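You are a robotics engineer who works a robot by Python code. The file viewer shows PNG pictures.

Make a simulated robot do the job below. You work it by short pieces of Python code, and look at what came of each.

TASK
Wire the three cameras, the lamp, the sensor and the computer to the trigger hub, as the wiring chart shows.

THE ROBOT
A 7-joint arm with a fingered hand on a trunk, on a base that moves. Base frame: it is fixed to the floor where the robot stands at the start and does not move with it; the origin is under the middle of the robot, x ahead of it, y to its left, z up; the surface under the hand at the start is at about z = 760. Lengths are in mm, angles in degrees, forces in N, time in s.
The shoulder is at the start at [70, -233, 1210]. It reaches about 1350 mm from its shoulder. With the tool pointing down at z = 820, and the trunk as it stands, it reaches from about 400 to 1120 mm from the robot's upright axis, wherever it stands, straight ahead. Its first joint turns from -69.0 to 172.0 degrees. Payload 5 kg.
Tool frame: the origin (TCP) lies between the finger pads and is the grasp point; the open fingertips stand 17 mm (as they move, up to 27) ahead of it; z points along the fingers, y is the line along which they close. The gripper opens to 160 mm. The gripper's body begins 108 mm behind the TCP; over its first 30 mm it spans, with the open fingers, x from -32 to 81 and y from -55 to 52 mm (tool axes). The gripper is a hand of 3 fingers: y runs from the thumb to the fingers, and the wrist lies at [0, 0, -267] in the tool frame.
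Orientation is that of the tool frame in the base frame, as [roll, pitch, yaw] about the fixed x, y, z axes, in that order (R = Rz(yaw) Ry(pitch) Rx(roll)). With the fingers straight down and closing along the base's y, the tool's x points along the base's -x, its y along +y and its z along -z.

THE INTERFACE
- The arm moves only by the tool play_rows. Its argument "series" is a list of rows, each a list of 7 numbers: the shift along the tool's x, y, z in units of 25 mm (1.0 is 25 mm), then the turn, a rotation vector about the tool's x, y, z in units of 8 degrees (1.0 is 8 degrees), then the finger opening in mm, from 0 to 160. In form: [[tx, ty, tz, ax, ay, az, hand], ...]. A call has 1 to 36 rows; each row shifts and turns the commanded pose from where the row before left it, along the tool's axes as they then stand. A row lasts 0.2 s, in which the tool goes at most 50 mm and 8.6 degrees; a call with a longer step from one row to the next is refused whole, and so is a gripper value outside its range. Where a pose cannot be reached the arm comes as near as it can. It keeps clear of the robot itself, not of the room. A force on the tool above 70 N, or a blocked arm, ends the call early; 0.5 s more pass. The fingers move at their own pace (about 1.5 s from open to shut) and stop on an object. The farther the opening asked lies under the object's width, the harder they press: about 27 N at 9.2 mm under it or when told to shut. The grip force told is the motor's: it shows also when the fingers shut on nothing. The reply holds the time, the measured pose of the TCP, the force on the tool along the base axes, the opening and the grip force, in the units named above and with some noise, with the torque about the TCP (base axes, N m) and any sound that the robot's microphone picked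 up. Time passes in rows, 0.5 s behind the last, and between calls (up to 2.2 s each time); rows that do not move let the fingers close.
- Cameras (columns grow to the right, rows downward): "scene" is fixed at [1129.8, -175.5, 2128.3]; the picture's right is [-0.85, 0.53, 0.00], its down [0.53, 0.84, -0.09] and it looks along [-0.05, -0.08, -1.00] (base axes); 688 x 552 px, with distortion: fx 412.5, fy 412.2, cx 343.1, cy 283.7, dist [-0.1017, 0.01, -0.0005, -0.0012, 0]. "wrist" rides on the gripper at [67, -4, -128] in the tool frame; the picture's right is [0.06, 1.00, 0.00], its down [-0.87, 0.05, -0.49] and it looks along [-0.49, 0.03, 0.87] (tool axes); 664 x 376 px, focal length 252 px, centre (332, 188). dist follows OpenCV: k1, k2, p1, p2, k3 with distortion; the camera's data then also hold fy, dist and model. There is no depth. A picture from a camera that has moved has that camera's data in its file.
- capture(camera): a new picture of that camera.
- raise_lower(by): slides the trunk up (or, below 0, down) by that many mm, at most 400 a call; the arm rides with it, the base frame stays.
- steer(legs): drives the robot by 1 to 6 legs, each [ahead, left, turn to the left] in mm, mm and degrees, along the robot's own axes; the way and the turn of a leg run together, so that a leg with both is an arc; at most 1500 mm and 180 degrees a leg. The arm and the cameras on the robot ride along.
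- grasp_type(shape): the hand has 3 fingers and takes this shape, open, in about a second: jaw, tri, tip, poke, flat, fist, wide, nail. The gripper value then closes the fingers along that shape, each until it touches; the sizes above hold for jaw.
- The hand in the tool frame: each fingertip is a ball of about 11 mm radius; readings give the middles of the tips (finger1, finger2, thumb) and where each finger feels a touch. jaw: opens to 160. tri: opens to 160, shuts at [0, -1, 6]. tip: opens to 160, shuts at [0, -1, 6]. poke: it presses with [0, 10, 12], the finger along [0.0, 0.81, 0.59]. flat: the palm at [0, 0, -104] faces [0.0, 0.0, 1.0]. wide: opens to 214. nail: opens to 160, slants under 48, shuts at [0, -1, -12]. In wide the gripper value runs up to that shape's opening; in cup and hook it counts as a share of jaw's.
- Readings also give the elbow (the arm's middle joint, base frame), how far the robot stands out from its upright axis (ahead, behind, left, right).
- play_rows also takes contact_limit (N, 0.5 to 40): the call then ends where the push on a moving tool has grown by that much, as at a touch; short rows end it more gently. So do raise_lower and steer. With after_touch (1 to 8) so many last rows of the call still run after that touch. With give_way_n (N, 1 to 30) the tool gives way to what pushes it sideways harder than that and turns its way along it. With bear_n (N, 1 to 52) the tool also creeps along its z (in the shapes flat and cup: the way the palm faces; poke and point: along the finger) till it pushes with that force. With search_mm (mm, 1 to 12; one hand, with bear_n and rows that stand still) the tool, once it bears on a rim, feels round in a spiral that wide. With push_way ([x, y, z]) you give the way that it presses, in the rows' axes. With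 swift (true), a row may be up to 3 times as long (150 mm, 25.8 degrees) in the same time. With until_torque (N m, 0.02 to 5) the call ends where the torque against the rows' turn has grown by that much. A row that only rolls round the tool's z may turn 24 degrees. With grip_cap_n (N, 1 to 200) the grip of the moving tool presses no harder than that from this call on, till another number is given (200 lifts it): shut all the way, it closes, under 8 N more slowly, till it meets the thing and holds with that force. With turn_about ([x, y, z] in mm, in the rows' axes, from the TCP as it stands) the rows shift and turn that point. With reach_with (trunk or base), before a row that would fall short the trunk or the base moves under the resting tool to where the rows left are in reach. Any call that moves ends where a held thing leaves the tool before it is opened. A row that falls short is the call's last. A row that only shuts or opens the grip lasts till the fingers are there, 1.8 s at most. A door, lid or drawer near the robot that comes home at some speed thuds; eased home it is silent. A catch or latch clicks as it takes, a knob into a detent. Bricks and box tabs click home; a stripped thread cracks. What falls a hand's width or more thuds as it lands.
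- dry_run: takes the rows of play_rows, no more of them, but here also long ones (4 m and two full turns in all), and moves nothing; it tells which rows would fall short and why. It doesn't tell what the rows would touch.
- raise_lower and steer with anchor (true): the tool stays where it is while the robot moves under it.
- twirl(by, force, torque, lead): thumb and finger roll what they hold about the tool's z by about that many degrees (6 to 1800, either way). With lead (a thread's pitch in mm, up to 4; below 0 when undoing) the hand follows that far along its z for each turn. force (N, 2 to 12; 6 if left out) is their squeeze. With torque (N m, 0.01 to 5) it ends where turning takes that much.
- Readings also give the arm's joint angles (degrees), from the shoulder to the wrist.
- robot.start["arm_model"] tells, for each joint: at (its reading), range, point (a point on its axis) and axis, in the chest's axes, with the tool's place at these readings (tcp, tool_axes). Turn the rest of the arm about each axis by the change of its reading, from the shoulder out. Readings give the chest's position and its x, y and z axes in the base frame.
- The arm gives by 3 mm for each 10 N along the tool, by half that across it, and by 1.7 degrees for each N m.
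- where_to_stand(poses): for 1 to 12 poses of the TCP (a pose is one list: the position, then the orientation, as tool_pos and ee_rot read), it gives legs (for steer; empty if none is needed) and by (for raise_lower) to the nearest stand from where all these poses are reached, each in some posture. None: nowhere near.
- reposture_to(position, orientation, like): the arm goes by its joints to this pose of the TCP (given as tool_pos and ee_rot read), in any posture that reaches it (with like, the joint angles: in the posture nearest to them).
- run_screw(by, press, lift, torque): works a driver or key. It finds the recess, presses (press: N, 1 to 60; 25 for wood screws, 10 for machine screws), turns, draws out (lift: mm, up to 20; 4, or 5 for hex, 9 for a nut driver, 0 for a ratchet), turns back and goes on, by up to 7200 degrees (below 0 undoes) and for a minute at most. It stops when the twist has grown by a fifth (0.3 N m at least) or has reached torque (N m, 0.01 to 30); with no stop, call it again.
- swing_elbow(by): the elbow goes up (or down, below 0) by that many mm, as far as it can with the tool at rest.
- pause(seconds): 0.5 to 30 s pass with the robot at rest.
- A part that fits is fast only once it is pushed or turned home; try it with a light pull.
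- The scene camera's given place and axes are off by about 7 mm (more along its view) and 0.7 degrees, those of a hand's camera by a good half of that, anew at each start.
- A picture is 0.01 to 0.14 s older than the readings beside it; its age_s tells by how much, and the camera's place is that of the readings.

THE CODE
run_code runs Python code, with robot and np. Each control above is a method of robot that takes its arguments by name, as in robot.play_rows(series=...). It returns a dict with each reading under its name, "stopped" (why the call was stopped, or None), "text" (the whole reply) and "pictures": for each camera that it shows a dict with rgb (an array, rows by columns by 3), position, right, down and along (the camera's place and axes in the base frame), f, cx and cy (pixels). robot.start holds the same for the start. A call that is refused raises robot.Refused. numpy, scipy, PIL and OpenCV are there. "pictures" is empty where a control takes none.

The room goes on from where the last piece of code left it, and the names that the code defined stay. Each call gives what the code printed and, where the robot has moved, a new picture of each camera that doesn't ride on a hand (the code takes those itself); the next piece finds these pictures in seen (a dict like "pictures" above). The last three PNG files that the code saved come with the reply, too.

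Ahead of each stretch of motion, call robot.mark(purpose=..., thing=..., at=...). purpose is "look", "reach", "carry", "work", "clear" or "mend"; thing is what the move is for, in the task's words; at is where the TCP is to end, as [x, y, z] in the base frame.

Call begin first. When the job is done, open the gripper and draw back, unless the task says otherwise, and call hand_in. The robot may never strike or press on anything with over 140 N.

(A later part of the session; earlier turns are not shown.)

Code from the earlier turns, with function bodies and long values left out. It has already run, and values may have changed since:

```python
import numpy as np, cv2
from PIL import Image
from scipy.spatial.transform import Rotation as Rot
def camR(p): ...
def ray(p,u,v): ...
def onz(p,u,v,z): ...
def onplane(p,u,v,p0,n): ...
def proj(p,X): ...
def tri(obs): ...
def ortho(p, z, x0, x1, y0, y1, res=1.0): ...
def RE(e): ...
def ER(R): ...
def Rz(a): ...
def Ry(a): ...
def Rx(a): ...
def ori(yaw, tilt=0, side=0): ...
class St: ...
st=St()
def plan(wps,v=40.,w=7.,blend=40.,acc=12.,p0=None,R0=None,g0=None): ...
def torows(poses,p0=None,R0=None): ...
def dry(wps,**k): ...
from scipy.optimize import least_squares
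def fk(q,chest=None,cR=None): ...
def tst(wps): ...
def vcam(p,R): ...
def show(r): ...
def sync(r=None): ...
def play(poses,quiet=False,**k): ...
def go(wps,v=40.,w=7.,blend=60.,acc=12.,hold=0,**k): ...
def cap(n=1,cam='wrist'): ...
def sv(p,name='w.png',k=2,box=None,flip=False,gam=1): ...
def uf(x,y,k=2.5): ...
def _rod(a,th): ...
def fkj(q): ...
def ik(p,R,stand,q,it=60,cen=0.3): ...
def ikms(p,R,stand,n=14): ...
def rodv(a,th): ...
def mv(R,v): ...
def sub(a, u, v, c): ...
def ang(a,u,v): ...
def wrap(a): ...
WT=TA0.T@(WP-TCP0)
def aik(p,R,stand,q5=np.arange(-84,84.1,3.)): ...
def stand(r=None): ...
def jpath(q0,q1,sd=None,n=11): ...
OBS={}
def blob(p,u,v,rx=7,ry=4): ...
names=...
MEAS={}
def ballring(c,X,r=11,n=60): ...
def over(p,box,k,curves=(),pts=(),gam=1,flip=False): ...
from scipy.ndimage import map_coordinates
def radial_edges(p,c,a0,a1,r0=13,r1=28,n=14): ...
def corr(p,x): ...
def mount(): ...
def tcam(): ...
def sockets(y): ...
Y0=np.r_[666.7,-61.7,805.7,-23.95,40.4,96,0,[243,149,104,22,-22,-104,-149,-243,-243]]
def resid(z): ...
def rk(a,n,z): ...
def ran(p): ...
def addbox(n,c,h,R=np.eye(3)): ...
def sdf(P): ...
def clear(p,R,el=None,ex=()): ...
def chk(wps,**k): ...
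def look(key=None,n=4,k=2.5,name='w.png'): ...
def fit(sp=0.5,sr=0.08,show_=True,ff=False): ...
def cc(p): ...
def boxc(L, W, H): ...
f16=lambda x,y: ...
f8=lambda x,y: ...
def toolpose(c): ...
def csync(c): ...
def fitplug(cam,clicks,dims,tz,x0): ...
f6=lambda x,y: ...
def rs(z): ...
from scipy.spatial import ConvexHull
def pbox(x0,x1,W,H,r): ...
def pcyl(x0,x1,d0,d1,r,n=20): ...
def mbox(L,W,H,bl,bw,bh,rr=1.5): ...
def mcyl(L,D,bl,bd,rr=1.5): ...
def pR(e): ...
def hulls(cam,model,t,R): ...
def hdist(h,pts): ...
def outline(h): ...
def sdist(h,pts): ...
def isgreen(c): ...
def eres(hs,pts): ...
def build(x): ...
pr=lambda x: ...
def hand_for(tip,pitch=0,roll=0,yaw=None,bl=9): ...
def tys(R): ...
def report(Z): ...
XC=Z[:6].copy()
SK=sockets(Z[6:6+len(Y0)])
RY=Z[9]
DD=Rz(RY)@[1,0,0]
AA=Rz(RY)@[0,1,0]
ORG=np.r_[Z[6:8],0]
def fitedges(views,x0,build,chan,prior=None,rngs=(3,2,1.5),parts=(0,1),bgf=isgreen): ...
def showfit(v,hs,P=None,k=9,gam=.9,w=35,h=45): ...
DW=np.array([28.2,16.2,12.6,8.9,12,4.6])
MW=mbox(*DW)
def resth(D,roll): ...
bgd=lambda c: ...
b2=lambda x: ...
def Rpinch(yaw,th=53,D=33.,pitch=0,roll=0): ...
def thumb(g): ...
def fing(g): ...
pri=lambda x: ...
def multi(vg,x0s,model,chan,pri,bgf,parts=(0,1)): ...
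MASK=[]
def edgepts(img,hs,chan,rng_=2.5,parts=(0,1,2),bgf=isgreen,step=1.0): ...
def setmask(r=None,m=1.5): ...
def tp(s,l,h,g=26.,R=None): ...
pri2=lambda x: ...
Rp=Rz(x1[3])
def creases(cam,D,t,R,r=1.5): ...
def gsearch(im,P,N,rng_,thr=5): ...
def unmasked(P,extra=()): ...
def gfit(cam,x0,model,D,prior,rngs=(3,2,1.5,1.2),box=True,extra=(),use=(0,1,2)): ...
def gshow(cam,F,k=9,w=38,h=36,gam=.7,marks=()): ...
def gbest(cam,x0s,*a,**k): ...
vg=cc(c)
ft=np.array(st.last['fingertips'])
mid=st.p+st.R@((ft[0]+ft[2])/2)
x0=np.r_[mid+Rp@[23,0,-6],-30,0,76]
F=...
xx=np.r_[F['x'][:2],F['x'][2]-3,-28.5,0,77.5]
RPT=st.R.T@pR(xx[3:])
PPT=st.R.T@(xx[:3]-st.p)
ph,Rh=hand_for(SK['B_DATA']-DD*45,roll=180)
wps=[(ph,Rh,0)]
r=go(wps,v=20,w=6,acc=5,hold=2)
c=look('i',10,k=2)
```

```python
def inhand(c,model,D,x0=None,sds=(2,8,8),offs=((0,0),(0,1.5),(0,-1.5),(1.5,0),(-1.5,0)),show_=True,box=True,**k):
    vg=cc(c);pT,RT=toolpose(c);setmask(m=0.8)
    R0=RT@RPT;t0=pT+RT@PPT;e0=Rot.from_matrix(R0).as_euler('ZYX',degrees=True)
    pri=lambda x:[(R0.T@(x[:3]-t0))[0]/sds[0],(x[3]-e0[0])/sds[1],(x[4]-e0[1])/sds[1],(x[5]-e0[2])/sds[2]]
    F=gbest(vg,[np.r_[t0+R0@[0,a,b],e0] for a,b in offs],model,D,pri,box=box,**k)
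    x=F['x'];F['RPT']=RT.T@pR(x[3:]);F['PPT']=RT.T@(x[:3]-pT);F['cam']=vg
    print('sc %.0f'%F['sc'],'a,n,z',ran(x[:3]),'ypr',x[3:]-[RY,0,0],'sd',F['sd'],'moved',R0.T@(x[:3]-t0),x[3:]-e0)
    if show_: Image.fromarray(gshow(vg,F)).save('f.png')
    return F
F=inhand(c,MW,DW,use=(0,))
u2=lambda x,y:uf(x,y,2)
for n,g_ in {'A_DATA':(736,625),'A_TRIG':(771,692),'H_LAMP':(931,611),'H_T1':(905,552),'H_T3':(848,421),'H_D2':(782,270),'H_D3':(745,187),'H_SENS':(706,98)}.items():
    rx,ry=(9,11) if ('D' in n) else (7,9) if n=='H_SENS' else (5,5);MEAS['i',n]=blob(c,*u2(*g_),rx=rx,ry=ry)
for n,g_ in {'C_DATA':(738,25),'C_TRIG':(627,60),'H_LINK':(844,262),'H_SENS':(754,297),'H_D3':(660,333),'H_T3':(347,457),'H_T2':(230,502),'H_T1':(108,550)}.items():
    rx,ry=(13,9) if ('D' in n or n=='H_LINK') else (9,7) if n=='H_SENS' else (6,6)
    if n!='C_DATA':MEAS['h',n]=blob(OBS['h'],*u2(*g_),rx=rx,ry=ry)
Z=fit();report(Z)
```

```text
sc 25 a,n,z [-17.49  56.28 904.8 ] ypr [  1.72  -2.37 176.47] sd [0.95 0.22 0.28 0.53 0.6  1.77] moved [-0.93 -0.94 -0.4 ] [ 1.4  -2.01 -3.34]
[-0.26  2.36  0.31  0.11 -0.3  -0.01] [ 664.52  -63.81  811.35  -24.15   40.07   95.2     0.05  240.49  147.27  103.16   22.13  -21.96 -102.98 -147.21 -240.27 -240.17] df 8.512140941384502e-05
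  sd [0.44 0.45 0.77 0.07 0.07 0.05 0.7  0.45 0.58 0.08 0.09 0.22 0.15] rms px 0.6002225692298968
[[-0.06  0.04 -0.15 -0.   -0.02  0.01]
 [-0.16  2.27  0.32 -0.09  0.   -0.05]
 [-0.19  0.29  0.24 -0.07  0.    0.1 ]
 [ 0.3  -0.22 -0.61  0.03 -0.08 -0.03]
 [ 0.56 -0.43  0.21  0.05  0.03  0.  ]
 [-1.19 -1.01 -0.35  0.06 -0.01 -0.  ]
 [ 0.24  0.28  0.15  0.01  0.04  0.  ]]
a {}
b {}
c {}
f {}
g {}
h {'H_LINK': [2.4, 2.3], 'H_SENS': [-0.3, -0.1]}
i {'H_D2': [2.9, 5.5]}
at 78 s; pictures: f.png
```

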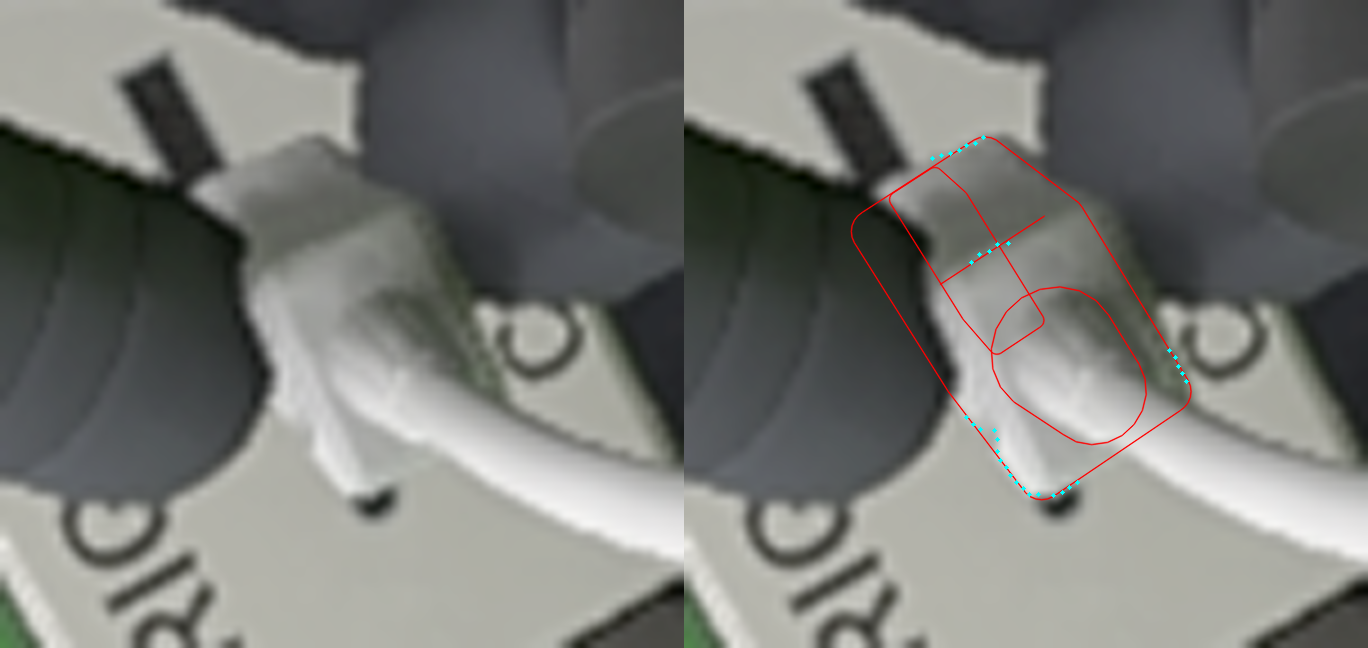

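```python
del MEAS['h','H_LINK'],MEAS['i','H_D2']
def recal(show_=False):
    global Z,XC,SK,RY,DD,AA,ORG
    Z=fit(sp=0.7,show_=show_);XC=Z[:6].copy();SK=sockets(Z[6:6+len(Y0)]);RY=Z[9];DD=Rz(RY)@[1,0,0];AA=Rz(RY)@[0,1,0];ORG=np.r_[Z[6:8],0];print(Z[:13])
recal();TZ=761.2
BALLS=[]
def setballs(c,r=None,m=0.6):
    r=st.last if r is None else r;pT,RT=toolpose(c);BALLS.clear()
    for i,t in enumerate(r['fingertips']):
        t=np.array(t,float)+[0,0.5,0.3];d=np.array([0,0.8,-0.6]) if i<2 else np.array([0,-0.57,-0.82])
        for k in(0,7,14,22): BALLS.append((pT+RT@(t+d*k),(10.3 if i<2 else 12.8)+m))
def visible(cam,X):
    o=cam['position'];d=X-o;L=np.linalg.norm(d,axis=1);d=d/L[:,None];ok=np.ones(len(X),bool)
    for c0,r_ in BALLS:
        t=d@(c0-o);q=np.sum((c0-o)**2)-t*t;h=np.sqrt(np.clip(r_*r_-q,0,None));ok&=~((q<r_*r_)&(t-h<L))
    return ok
def lift3d(cam,part,t,R,P):
    X=part[0]@R.T+t;uv=proj(cam,X);v=ConvexHull(uv).vertices;A,B=v,np.roll(v,-1);e=uv[B]-uv[A]
    s_=np.clip(((P[:,None]-uv[A])*e).sum(2)/(e*e).sum(1),0,1);d=np.linalg.norm(uv[A]+s_[...,None]*e-P[:,None],axis=2);k=d.argmin(1)
    Y=X[A[k]]+s_[np.arange(len(P)),k][:,None]*(X[B[k]]-X[A[k]]);dep=np.linalg.norm(Y-cam['position'],axis=1)
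    return np.array([cam['position']+ray(cam,*p_)[1]*d_ for p_,d_ in zip(P,dep)]).reshape(-1,3)
def gfit(cam,x0,model,D,prior,rngs=(3,2,1.5,1.2),box=True,extra=(),use=(0,1,2)):
    im=cam['rgb'].astype(float);x=np.array(x0,float);MASK.clear()
    for rg in rngs:
        R=pR(x[3:]);hs=hulls(cam,model,x[:3],R);items=[]
        cord=[(proj(cam,x[:3]+R@[-D[0]-s_,0,0])[0],5.+0.12*s_) for s_ in range(10,28,3)]
        ax=proj(cam,x[:3])[0]-proj(cam,x[:3]+R@[-D[0],0,0])[0];al=np.linalg.norm(ax);ax/=al
        for i in use:
            O=outline(hs[i]);s_=np.r_[0,np.cumsum(np.linalg.norm(np.diff(O,axis=0),axis=1))];ss=np.arange(0,s_[-1],1.)
            f=lambda s:np.c_[np.interp(s%s_[-1],s_,O[:,0]),np.interp(s%s_[-1],s_,O[:,1])]
            P=f(ss);T=f(ss+1.2)-f(ss-1.2);Ln=np.linalg.norm(T,axis=1);N=np.c_[T[:,1],-T[:,0]]/Ln[:,None];ok=(Ln>2.2)&unmasked(P,extra)&visible(cam,lift3d(cam,model[i],x[:3],R,P))
            if i==0: ok&=(sdist(hs[2],P)>1.5)&(sdist(hs[1],P)>-0.3)&unmasked(P,cord)
            if i==1: ok&=sdist(hs[0],P)>1.5
            if i==2: ok&=(np.abs(N@ax)<0.4)
            Q,w=gsearch(im,P[ok],N[ok],rg);items.append((i,Q[w>0],w[w>0]*(0.5 if i==2 else 1)))
        if box:
            for key,e in creases(cam,D,x[:3],R):
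                E3=e@R.T+x[:3];a,b=proj(cam,E3);n=int(np.linalg.norm(b-a))
                if n<3: continue
                X=E3[0]+np.linspace(0,1,n)[:,None]*(E3[1]-E3[0]);P=proj(cam,X);d=(b-a)/np.linalg.norm(b-a);ok=unmasked(P,list(extra)+cord)&(sdist(hs[2],P)>1.5)&(sdist(hs[0],P)<-2)&visible(cam,X)
                Q,w=gsearch(im,P[ok],np.tile([d[1],-d[0]],(ok.sum(),1)),rg);items.append((e,Q[w>0],0.7*w[w>0]))
        def f(x):
            R=pR(x[3:]);hs=hulls(cam,model,x[:3],R);o=[]
            for e,Q,w in items:
                if len(Q)==0: continue
                if isinstance(e,int): o.append(sdist(hs[e],Q)*w/0.3)
                else:
                    a,b=proj(cam,e@R.T+x[:3]);d=(b-a)/np.linalg.norm(b-a);o.append((Q-a)@[d[1],-d[0]]*w/0.3)
            return np.concatenate(o+[prior(x)])
        so=least_squares(f,x,loss='cauchy');x=so.x
    Q=np.vstack([q for _,q,_ in items]);w=np.concatenate([w for _,_,w in items]);res=so.fun[:len(w)]/w*0.3
    sc=(w*np.exp(-(res/0.5)**2)).sum()-0.5*np.sum(np.square(prior(x)))
    return dict(sc=sc,x=x,sd=np.sqrt(np.diag(np.linalg.pinv(so.jac.T@so.jac))),Q=Q,hs=hulls(cam,model,x[:3],pR(x[3:])),cr=[proj(cam,e@pR(x[3:]).T+x[:3]) for _,e in creases(cam,D,x[:3],pR(x[3:]))] if box else [])
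def inhand(c,model,D,sds=(2,8,8),offs=((0,0),(0,1.5),(0,-1.5),(1.5,0),(-1.5,0)),show_=True,box=True,r=None,**k):
    vg=cc(c);pT,RT=toolpose(c);setballs(c,r)
    R0=RT@RPT;t0=pT+RT@PPT;e0=Rot.from_matrix(R0).as_euler('ZYX',degrees=True)
    pri=lambda x:[(R0.T@(x[:3]-t0))[0]/sds[0],(x[3]-e0[0])/sds[1],(x[4]-e0[1])/sds[1],(x[5]-e0[2])/sds[2]]
    F=gbest(vg,[np.r_[t0+R0@[0,a,b],e0] for a,b in offs],model,D,pri,box=box,**k)
    x=F['x'];F['RPT']=RT.T@pR(x[3:]);F['PPT']=RT.T@(x[:3]-pT);F['cam']=vg
    print('sc %.0f'%F['sc'],'a,n,z',ran(x[:3]),'ypr',x[3:]-[RY,0,0],'sd',F['sd'],'moved',R0.T@(x[:3]-t0),x[3:]-e0)
    if show_: Image.fromarray(gshow(vg,F)).save('f.png')
    return F
F=inhand(c,MW,DW,use=(0,),offs=[(a,b) for a in(-3,-1.5,0) for b in(-1,1)])
```

```text
[ -0.36   2.22   0.3    0.09  -0.3   -0.01 664.45 -63.87 811.31 -24.14  40.06  95.18   0.05]
sc 35 a,n,z [-20.85  57.68 903.94] ypr [  0.26  -2.54 184.86] sd [0.91 0.2  0.26 0.32 0.6  1.21] moved [-2.22  1.49  0.46] [-0.04 -2.18  5.05]
at 78 s; pictures: f.png
```

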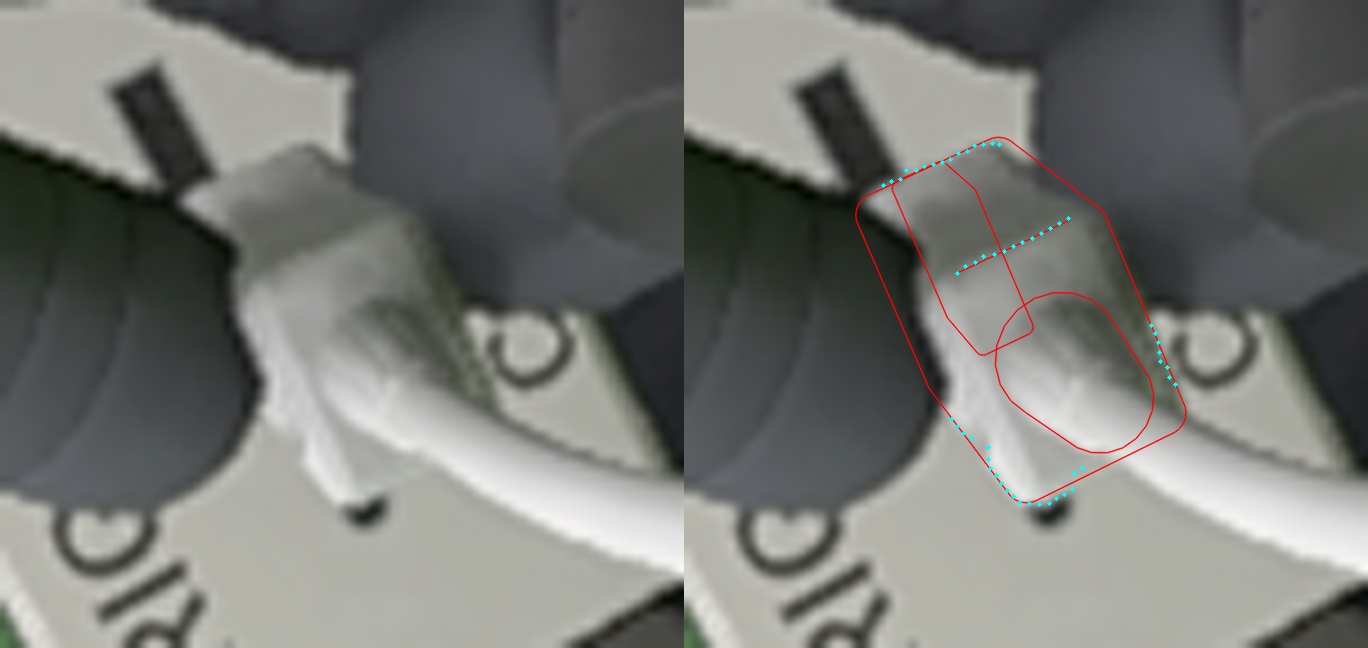

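```python
SSZ={n:((13.2,5.6) if('DATA' in n or n[:3]=='H_D') else (9.4,3.6) if n in('OUT','H_SENS') else (12.6,9.2) if n in('PC','H_LINK') else (6.4,) if n in('POWER','H_LAMP') else (4.4,)) for n in names}
def spoly(n,grow=0):
    s_=SSZ[n]
    if len(s_)==1:
        t=np.linspace(0,2*np.pi,17);q=np.c_[np.cos(t),np.sin(t)]*(s_[0]/2+grow)
    else: q=np.array([[1,1],[-1,1],[-1,-1],[1,-1],[1,1]])*(np.array(s_)/2+grow)
    return SK[n]+q[:,:1]*AA+q[:,1:]*[0,0,1]
FULL=set()
def findsock(cam,n):
    g=cam['rgb'].astype(float).mean(2);X=SK[n]
    if (X-cam['position'])@camR(cam)[:,2]<30: return None
    c0=proj(cam,X)[0];sc=251.5/np.linalg.norm(X-cam['position']);O=proj(cam,spoly(n))-c0;uv=c0.copy()
    if not(20<c0[0]<644 and 16<c0[1]<360): return None
    eq=ConvexHull(O).equations;ext=int(np.abs(O).max()+7)
    for it,gr in enumerate((3.5,2.5,2.)):
        u0,v0=np.round(uv).astype(int)
        if u0-ext<0 or v0-ext<0 or u0+ext>=664 or v0+ext>=376: return None
        yy,xx=np.mgrid[v0-ext:v0+ext+1,u0-ext:u0+ext+1];w=g[yy,xx];d=(np.stack([xx-uv[0],yy-uv[1]],-1)@eq[:,:2].T+eq[:,2]).max(-1)
        ring=(d>gr)&(d<gr+1.5);bg=np.median(w[ring]);dk=np.clip((bg-w)/bg-0.12,0,0.5)*(d<=gr)
        if dk.sum()<1: return None
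        uv=np.array([(dk*xx).sum(),(dk*yy).sum()])/dk.sum()
    if np.abs(w[ring]/bg-1).max()>0.3 or bg<55 or np.linalg.norm(uv-c0)>5: return None
    if not 0.55<dk.sum()/0.5/ConvexHull(O).volume<1.6: return None
    return uv
def locate(c,key=None):
    vg=cc(c);M={n:findsock(vg,n) for n in names if n not in FULL};M={n:u for n,u in M.items() if u is not None}
    if key:
        OBS[key]=c
        for n,u in M.items():MEAS[key,n]=tuple(u)
    def f(x):
        cm=corr(vg,x);return np.r_[x[:3]/1.0,x[3:]/0.08,((proj(cm,[SK[n] for n in M])-np.array(list(M.values())))/0.15).ravel() if M else []]
    so=least_squares(f,np.zeros(6),loss='soft_l1');x=so.x
    print('sockets',list(M),'shift',x,'res',np.abs(so.fun[6:]).max()*.15 if M else None)
    q=dict(c);d=corr(c,x)
    for k in('position','right','down','along'):q[k]=d[k]
    return q
cl=locate(c);F=inhand(cl,MW,DW,use=(0,),offs=[(a,b) for a in(-3,-1.5,0) for b in(-1,1)],show_=False)
RPT,PPT=F['RPT']@Rx(-1),F['PPT'];csync(cl)
ph,Rh=hand_for(SK['A_DATA']-DD*12,roll=180);print(ran(ph),'wrist',ran(ph+Rh@WT))
robot.mark(purpose='carry',thing='white lead to CAM A DATA',at=(ph+DD*21).tolist())
wps=[(ph-DD*22,Rh,0),(ph,Rh,0)]
chk(wps,v=20,w=6)
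r=go(wps,v=20,w=6,acc=5,hold=3);print(r['joint angles'],r['elbow'],r['fingertips'],r.get('touch'))
```

```text
sockets ['A_TRIG', 'A_DATA', 'H_LAMP', 'H_T1', 'H_T2', 'H_T3', 'H_D2', 'H_D3', 'H_SENS'] shift [0.29 0.39 0.25 0.02 0.03 0.01] res 0.11305341846988881
sc 35 a,n,z [-21.28  57.33 904.08] ypr [  0.26  -2.58 184.88] sd [0.91 0.2  0.26 0.32 0.6  1.21] moved [-2.22  1.49  0.46] [-0.04 -2.18  5.05]
[ 89.32  42.15 900.3 ] wrist [-70.74 255.05 886.21]
9 clear (14, 'holder1') | every row is in reach
t 81.2 pos [662.6, 34.2, 900.6] rot [86.4, -30.5, 104.6] F [-0.6, -0.4, 0.5] M [-0.02, -0.02, 0.04] w 0.3 gf 8.6 stop None
[37.9, 40.6, -102.5, 89.3, 62.7, -8.0, 83.0] [150.0, -313.4, 1168.9] [[14.8, 13.8, 6.6], [-14.8, 2.4, 3.1], [0.0, -11.9, 4.3]] [[11.5, 6.9, 6.1], None, [4.7, -4.9, 4.4]]
at 81 s; pictures: scene
```

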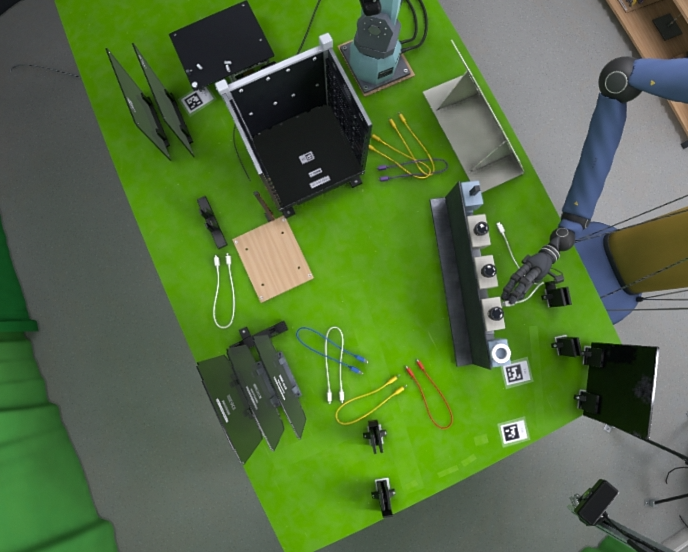

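```python
def aim(n,model,D,roll=0,key=None,box=True,**k):
    global RPT,PPT,c,cl,F
    c=look(None,10,k=2);cl=locate(c,key);F=inhand(cl,model,D,show_=False,box=box,**k);csync(cl)
    im=gshow(F['cam'],F,marks=proj(F['cam'],spoly(n))[:-1] if len(SSZ[n])>1 else proj(F['cam'],SK[n]));Image.fromarray(im).save('f.png')
    x=F['x'];tip=x[:3]+pR(x[3:])@[D[3],0,0];print('tip minus socket (a,n,z)',ran(tip)-ran(SK[n]))
aim('A_DATA',MW,DW,180,'j',use=(0,))
```

```text
sockets ['POWER', 'A_TRIG', 'H_T3', 'H_D1'] shift [-0.01  0.21 -0.27  0.1  -0.01 -0.04] res 0.18047942289661023
sc 43 a,n,z [102.24  21.45 908.36] ypr [   0.01   -0.67 -182.22] sd [0.71 0.17 0.17 0.31 0.47 0.88] moved [-1.14  0.36 -0.54] [ 0.03 -0.78 -2.42]
tip minus socket (a,n,z) [-0.9  12.55  1.98]
at 81 s; pictures: w.png, f.png
```

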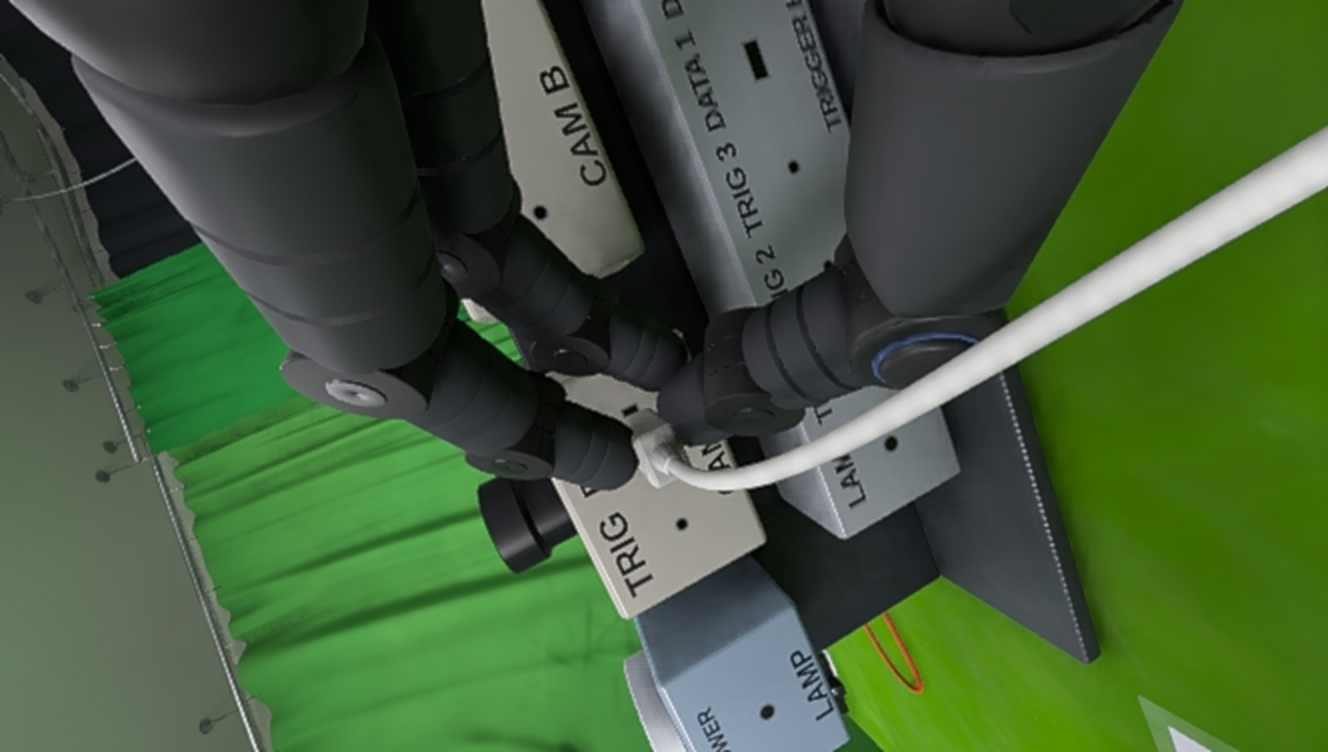

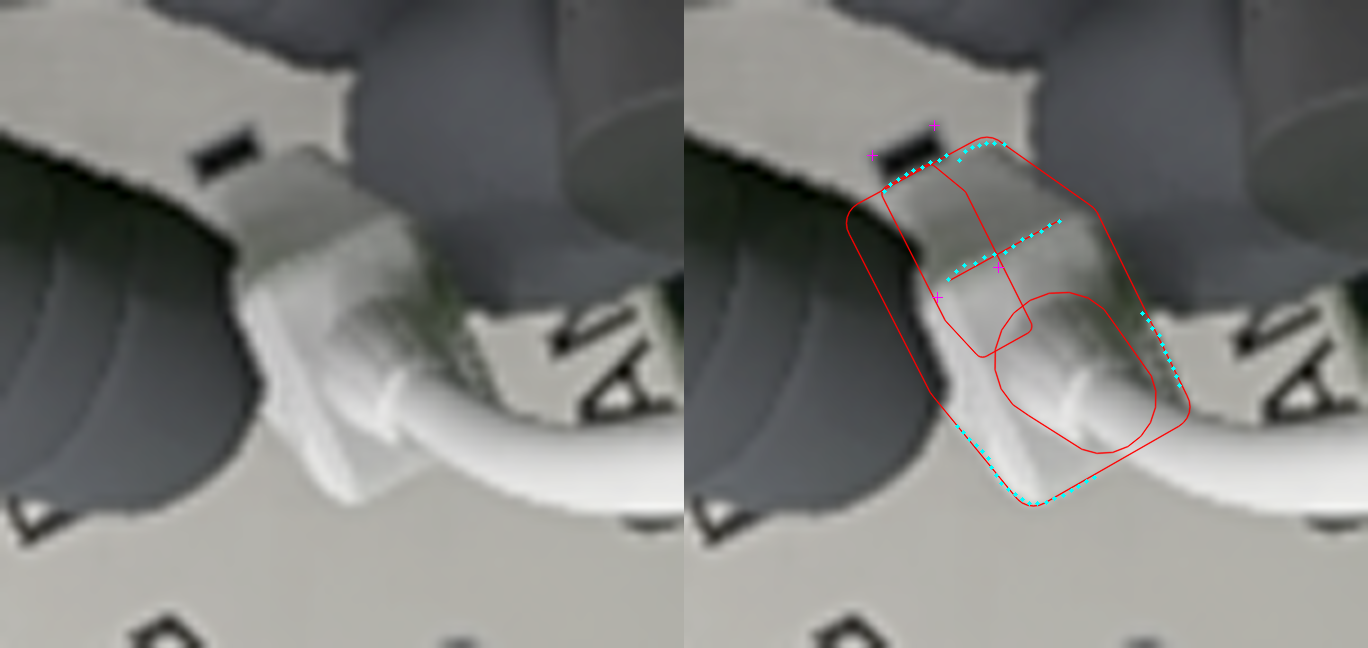

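```python
RPT=Rot.from_matrix([RPT,F['RPT']]).mean(weights=[1,2]).as_matrix();PPT=(PPT+2*F['PPT'])/3
def tipnow(c=None,bl=8.9):
    p,R=(st.p,st.R) if c is None else toolpose(c)
    return p+R@PPT+R@RPT@[bl,0,0]
robot.mark(purpose='work',thing='white lead into CAM A DATA',at=hand_for(SK['A_DATA']+DD*9,roll=180)[0].tolist())
p1,Rh=hand_for(SK['A_DATA']-DD*4,roll=180)
r=go([(p1,Rh,0)],v=4,acc=4,w=1,hold=1)
r=go([(p1+DD*15,Rh,0)],v=1.5,acc=1.5,contact_limit=6);print(r['text'] if not r['stopped'] else '')
c=look(None,6,name=None);cl=locate(c);print('tip',ran(tipnow(cl))-ran(SK['A_DATA']));sv(c,'w2.png',8,(270,115,400,225),flip=True,gam=.8)
```

```text
t 82.2 pos [670.4, 31.2, 897.9] rot [85.7, -32.0, 105.0] F [-0.6, 0.3, 0.6] M [-0.05, 0.0, 0.03] w 0.3 gf 9.2 stop None
time_s: 84.8
tool_pos: [680.2, 27.3, 898.2]
ee_rot: [85.6, -31.8, 105.1]
wrist_force: [0.4, 0.7, 0.0]
moment: [0.02, 0.0, 0.05]
width: 0.0
finger_force: 20.5
shape: jaw
fingertips: [[14.8, 13.8, 6.6], [-14.4, -0.5, 3.4], [0.1, -11.2, 4.1]]
touch: [[10.9, 6.4, 6.1], -, [2.1, -3.9, 4.0]]
joint angles: [38.3, 39.8, -102.0, 86.7, 62.2, -7.2, 86.3]
elbow: [159.3, -310.5, 1170.7]
joints allow a turn about the tool's z of: [90.0, -270.0]
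trunk travel left (down, up): [-922.0, 18.0]
robot x, y, heading: [-85.4, 308.6, -10.0]
stands out: [826.0, 280.0, 280.0, 662.0]
chest position: [-79.5, 300.1, 1531.9]
chest axes: [[0.9847, -0.174, -0.0036], [0.174, 0.9847, 0.0041], [0.0028, -0.0046, 1.0]]
stopped in row 10: the force on the tool changed by as much as was asked; the commanded pose now lies on the row's line, as far along as the tool got

sockets ['A_TRIG', 'H_LAMP', 'H_T3'] shift [-0.25  0.18 -0.73 -0.01 -0.01  0.04] res 0.05321315299863727
tip [-0.34 -6.36 -0.69]
at 85 s; pictures: scene, w2.png
```

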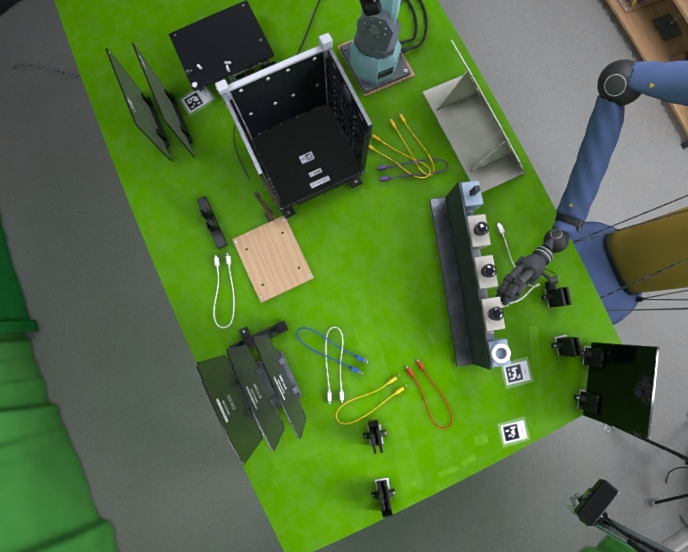

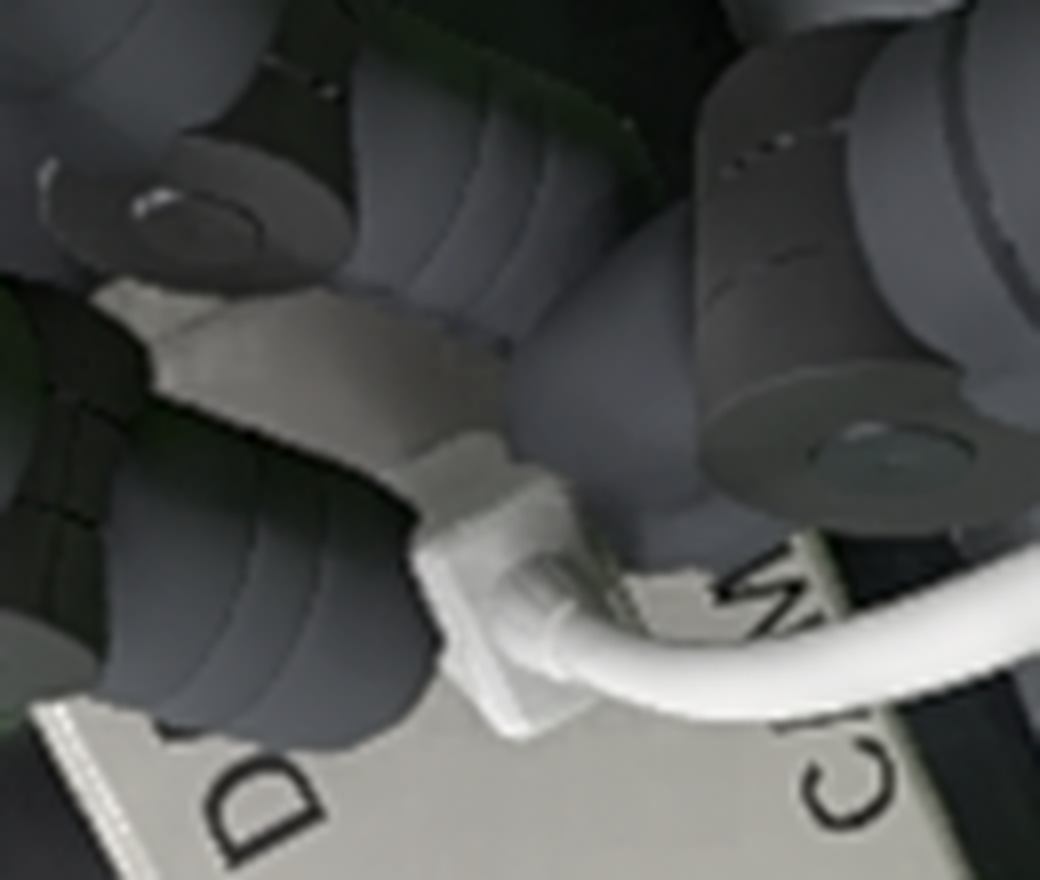

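```python
aim('A_DATA',MW,DW,180,None,use=(0,),sds=(4,8,8),offs=[(a,b) for a in(-1,1) for b in(-1,1)])
```

```text
sockets ['A_TRIG', 'H_LAMP', 'H_T3'] shift [-0.25  0.19 -0.73 -0.01 -0.01  0.04] res 0.05230513720817954
sc 42 a,n,z [103.49   3.9  905.94] ypr [   3.37   -0.32 -180.74] sd [0.79 0.16 0.2  0.28 0.52 1.08] moved [-1.36 -0.7  -0.18] [ 3.33 -0.16 -0.8 ]
tip minus socket (a,n,z) [ 0.88 -4.98 -0.49]
at 85 s; pictures: w.png, f.png
```

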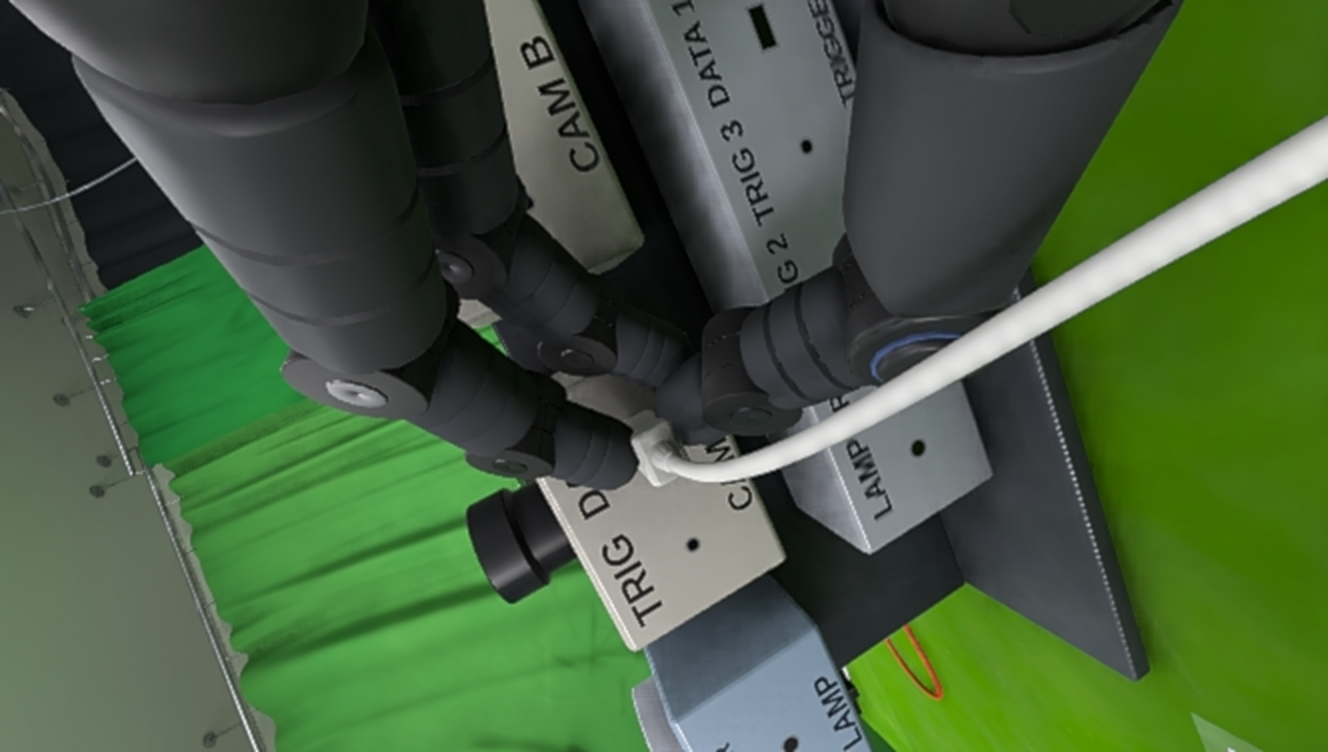

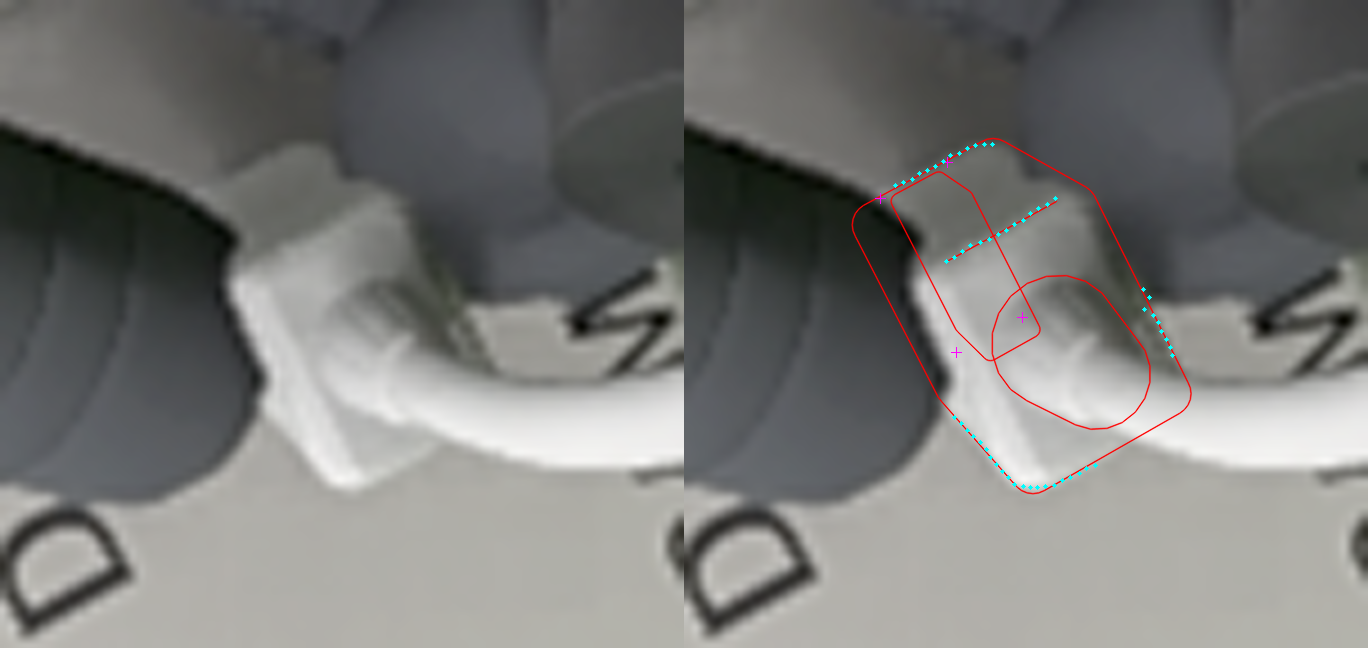

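```python
def tipsran(r=None,c=None):
    r=st.last if r is None else r;p,R=(st.p,st.R) if c is None else toolpose(c)
    return np.array([ran(p+R@np.array(t)) for t in r['fingertips']])
print(tipsran())
p0=st.p.copy()
r=go([(p0+AA*1.3+[0,0,0.4]+DD*1,None,0),(p0+AA*1.3+[0,0,0.4]+DD*8,None,0)],v=1.2,acc=1.2,blend=.5,contact_limit=16,hold=2);print(r['text'] if not r['stopped'] else '')
RPT,PPT=F['RPT'],F['PPT']
aim('A_DATA',MW,DW,180,None,use=(0,),sds=(4,8,8),offs=[(a,b) for a in(-1,1) for b in(-1,1)]);print(tipsran())
```

```text
[[ 96.75  21.84 918.89]
 [ 82.19  12.67 891.12]
 [ 97.04  22.82 889.8 ]]
t 87.0 pos [682.0, 26.7, 898.2] rot [85.5, -31.9, 105.3] F [-12.0, 2.1, 0.4] M [-0.03, -0.09, 0.1] w 0.9 gf 20.5 stop None
time_s: 87.0
tool_pos: [682.0, 26.7, 898.2]
ee_rot: [85.5, -31.9, 105.3]
wrist_force: [-12.0, 2.1, 0.4]
mean force: [-11.58, 2.14, 0.98]
moment: [-0.03, -0.09, 0.1]
width: 0.9
finger_force: 20.5
shape: jaw
fingertips: [[14.6, 13.6, 5.9], [-14.4, -0.5, 3.4], [0.1, -11.2, 4.1]]
touch: [[11.2, 6.9, 5.5], -, [1.8, -3.8, 3.9]]
joint angles: [38.3, 39.6, -101.7, 86.0, 61.6, -6.8, 86.8]
elbow: [162.6, -305.5, 1170.1]
joints allow a turn about the tool's z of: [90.0, -270.0]
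trunk travel left (down, up): [-922.0, 18.0]
robot x, y, heading: [-85.5, 308.6, -10.0]
stands out: [829.0, 280.0, 280.0, 661.0]
chest position: [-81.4, 301.8, 1531.3]
chest axes: [[0.9847, -0.1741, -0.0023], [0.1741, 0.9847, 0.0041], [0.0016, -0.0044, 1.0]]
sockets ['A_TRIG', 'H_LAMP', 'H_T3'] shift [ 0.52 -0.82 -0.27  0.01  0.01  0.06] res 0.06983294330763101
sc 41 a,n,z [103.84   2.49 905.75] ypr [  2.69  -2.19 179.7 ] sd [0.85 0.17 0.19 0.3  0.52 1.14] moved [-1.31  0.67 -0.28] [-0.93 -1.82  0.38]
tip minus socket (a,n,z) [ 1.11 -6.39 -0.39]
[[ 97.28  19.65 918.08]
 [ 83.26   9.88 890.62]
 [ 98.07  20.1  889.31]]
at 87 s; pictures: scene, w.png, f.png
```

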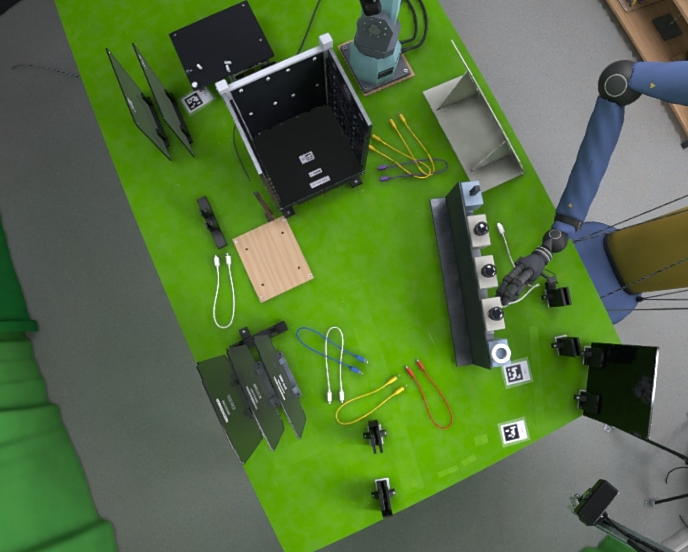

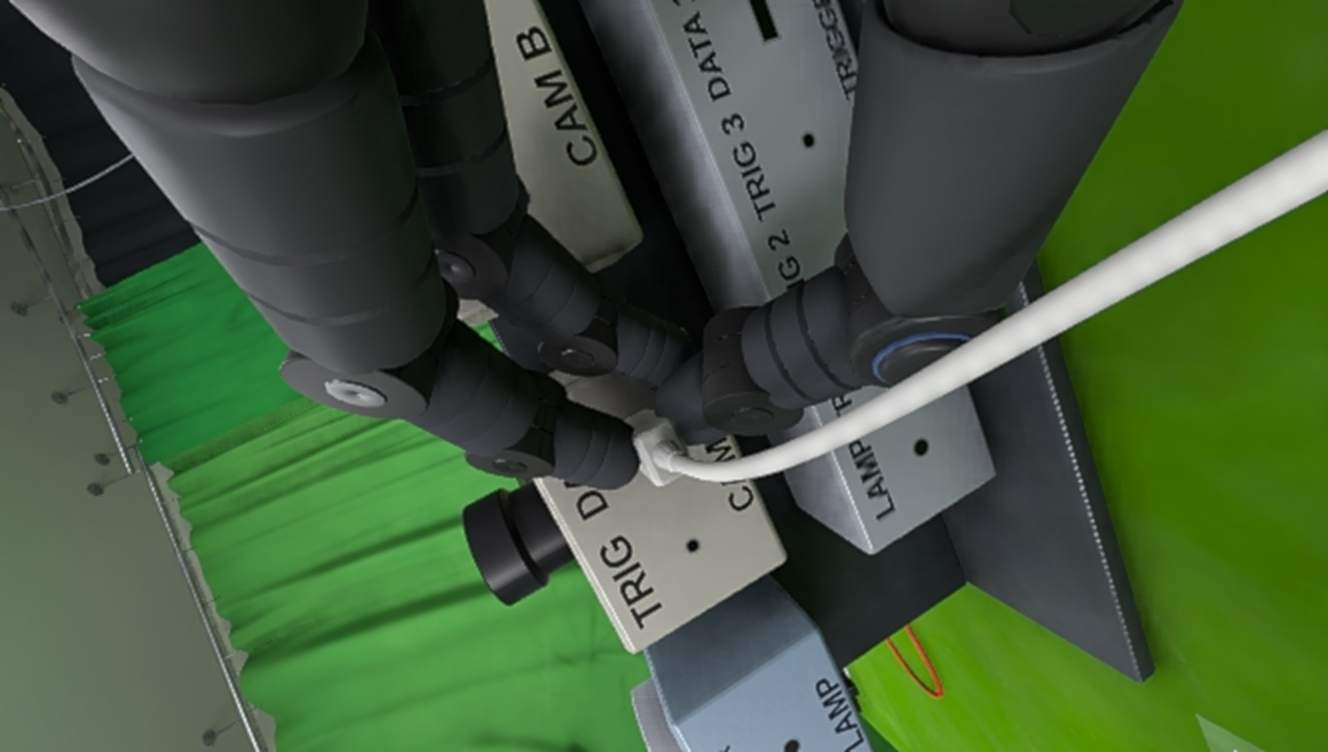

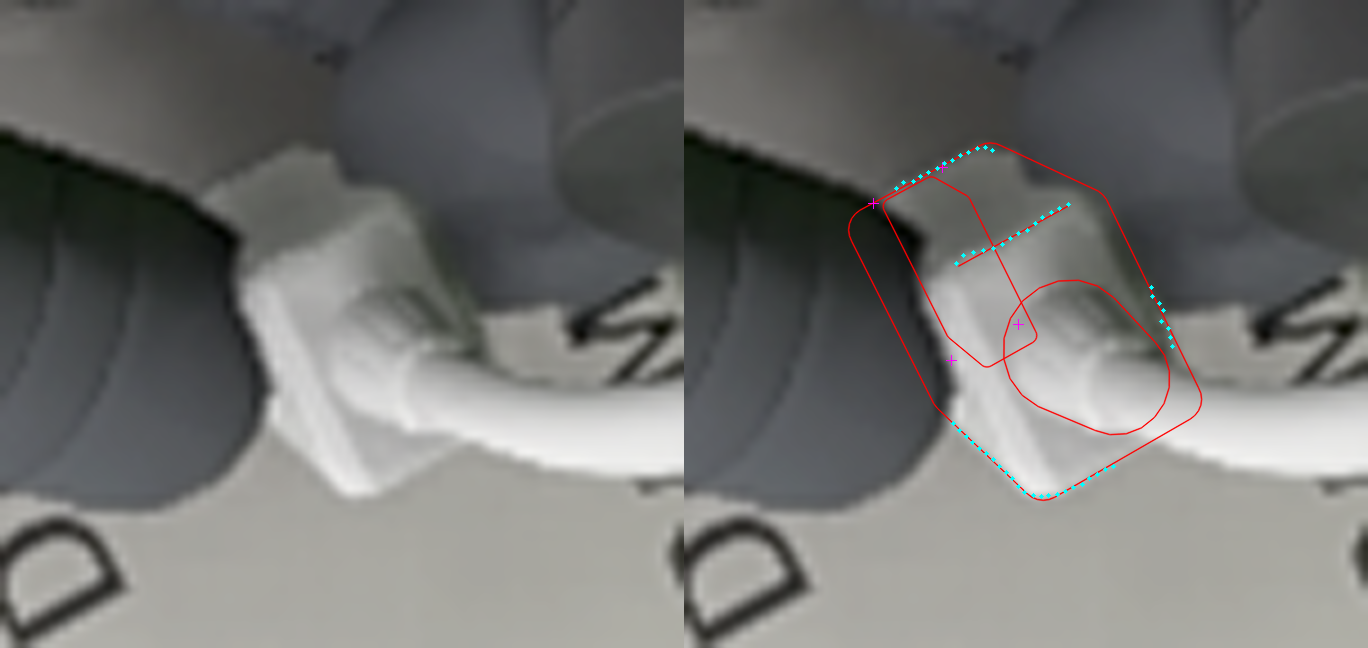

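```python
r=go([(st.p+DD*4.5,None,0)],v=1.2,acc=1.2,hold=2);print(r['text'])
RPT,PPT=F['RPT'],F['PPT']
aim('A_DATA',MW,DW,180,None,use=(0,),sds=(4,8,8),offs=[(a,b) for a in(-1,1) for b in(-1,1)]);print(tipsran())
```

```text
t 88.2 pos [684.7, 25.7, 897.3] rot [85.6, -31.9, 105.2] F [-20.0, 4.8, 3.4] M [-0.01, -0.02, -0.02] w 1.9 gf 20.1 stop None
time_s: 88.2
tool_pos: [684.7, 25.7, 897.3]
ee_rot: [85.6, -31.9, 105.2]
wrist_force: [-20.0, 4.8, 3.4]
mean force: [-18.39, 4.99, 3.03]
moment: [-0.01, -0.02, -0.02]
width: 1.9
finger_force: 20.1
shape: jaw
fingertips: [[15.4, 14.0, 5.7], [-15.0, -1.8, 1.9], [0.1, -11.2, 4.1]]
touch: [[11.0, 6.8, 5.7], [-16.1, -3.7, 7.5], [0.9, -5.0, 3.7]]
joint angles: [38.4, 39.6, -101.5, 85.9, 61.3, -6.8, 87.0]
elbow: [160.2, -305.6, 1169.9]
joints allow a turn about the tool's z of: [90.0, -270.0]
trunk travel left (down, up): [-922.0, 18.0]
robot x, y, heading: [-85.5, 308.6, -10.0]
stands out: [829.0, 280.0, 280.0, 660.0]
chest position: [-83.1, 302.4, 1531.7]
chest axes: [[0.9847, -0.1741, -0.0014], [0.1741, 0.9847, 0.0039], [0.0007, -0.0041, 1.0]]
sockets ['A_TRIG', 'H_LAMP', 'H_T3'] shift [-0.38 -1.03 -0.55  0.01 -0.02  0.11] res 0.08128743325005416
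sc 47 a,n,z [103.79   1.13 905.9 ] ypr [  2.67  -1.66 179.45] sd [0.75 0.15 0.18 0.26 0.51 0.89] moved [-0.43  0.22 -0.03] [ 0.02  0.45 -0.26]
tip minus socket (a,n,z) [ 1.07 -7.75 -0.33]
[[ 97.71  18.34 918.98]
 [ 82.76   9.37 889.25]
 [ 98.27  18.35 889.46]]
at 88 s; pictures: scene, w.png, f.png
```

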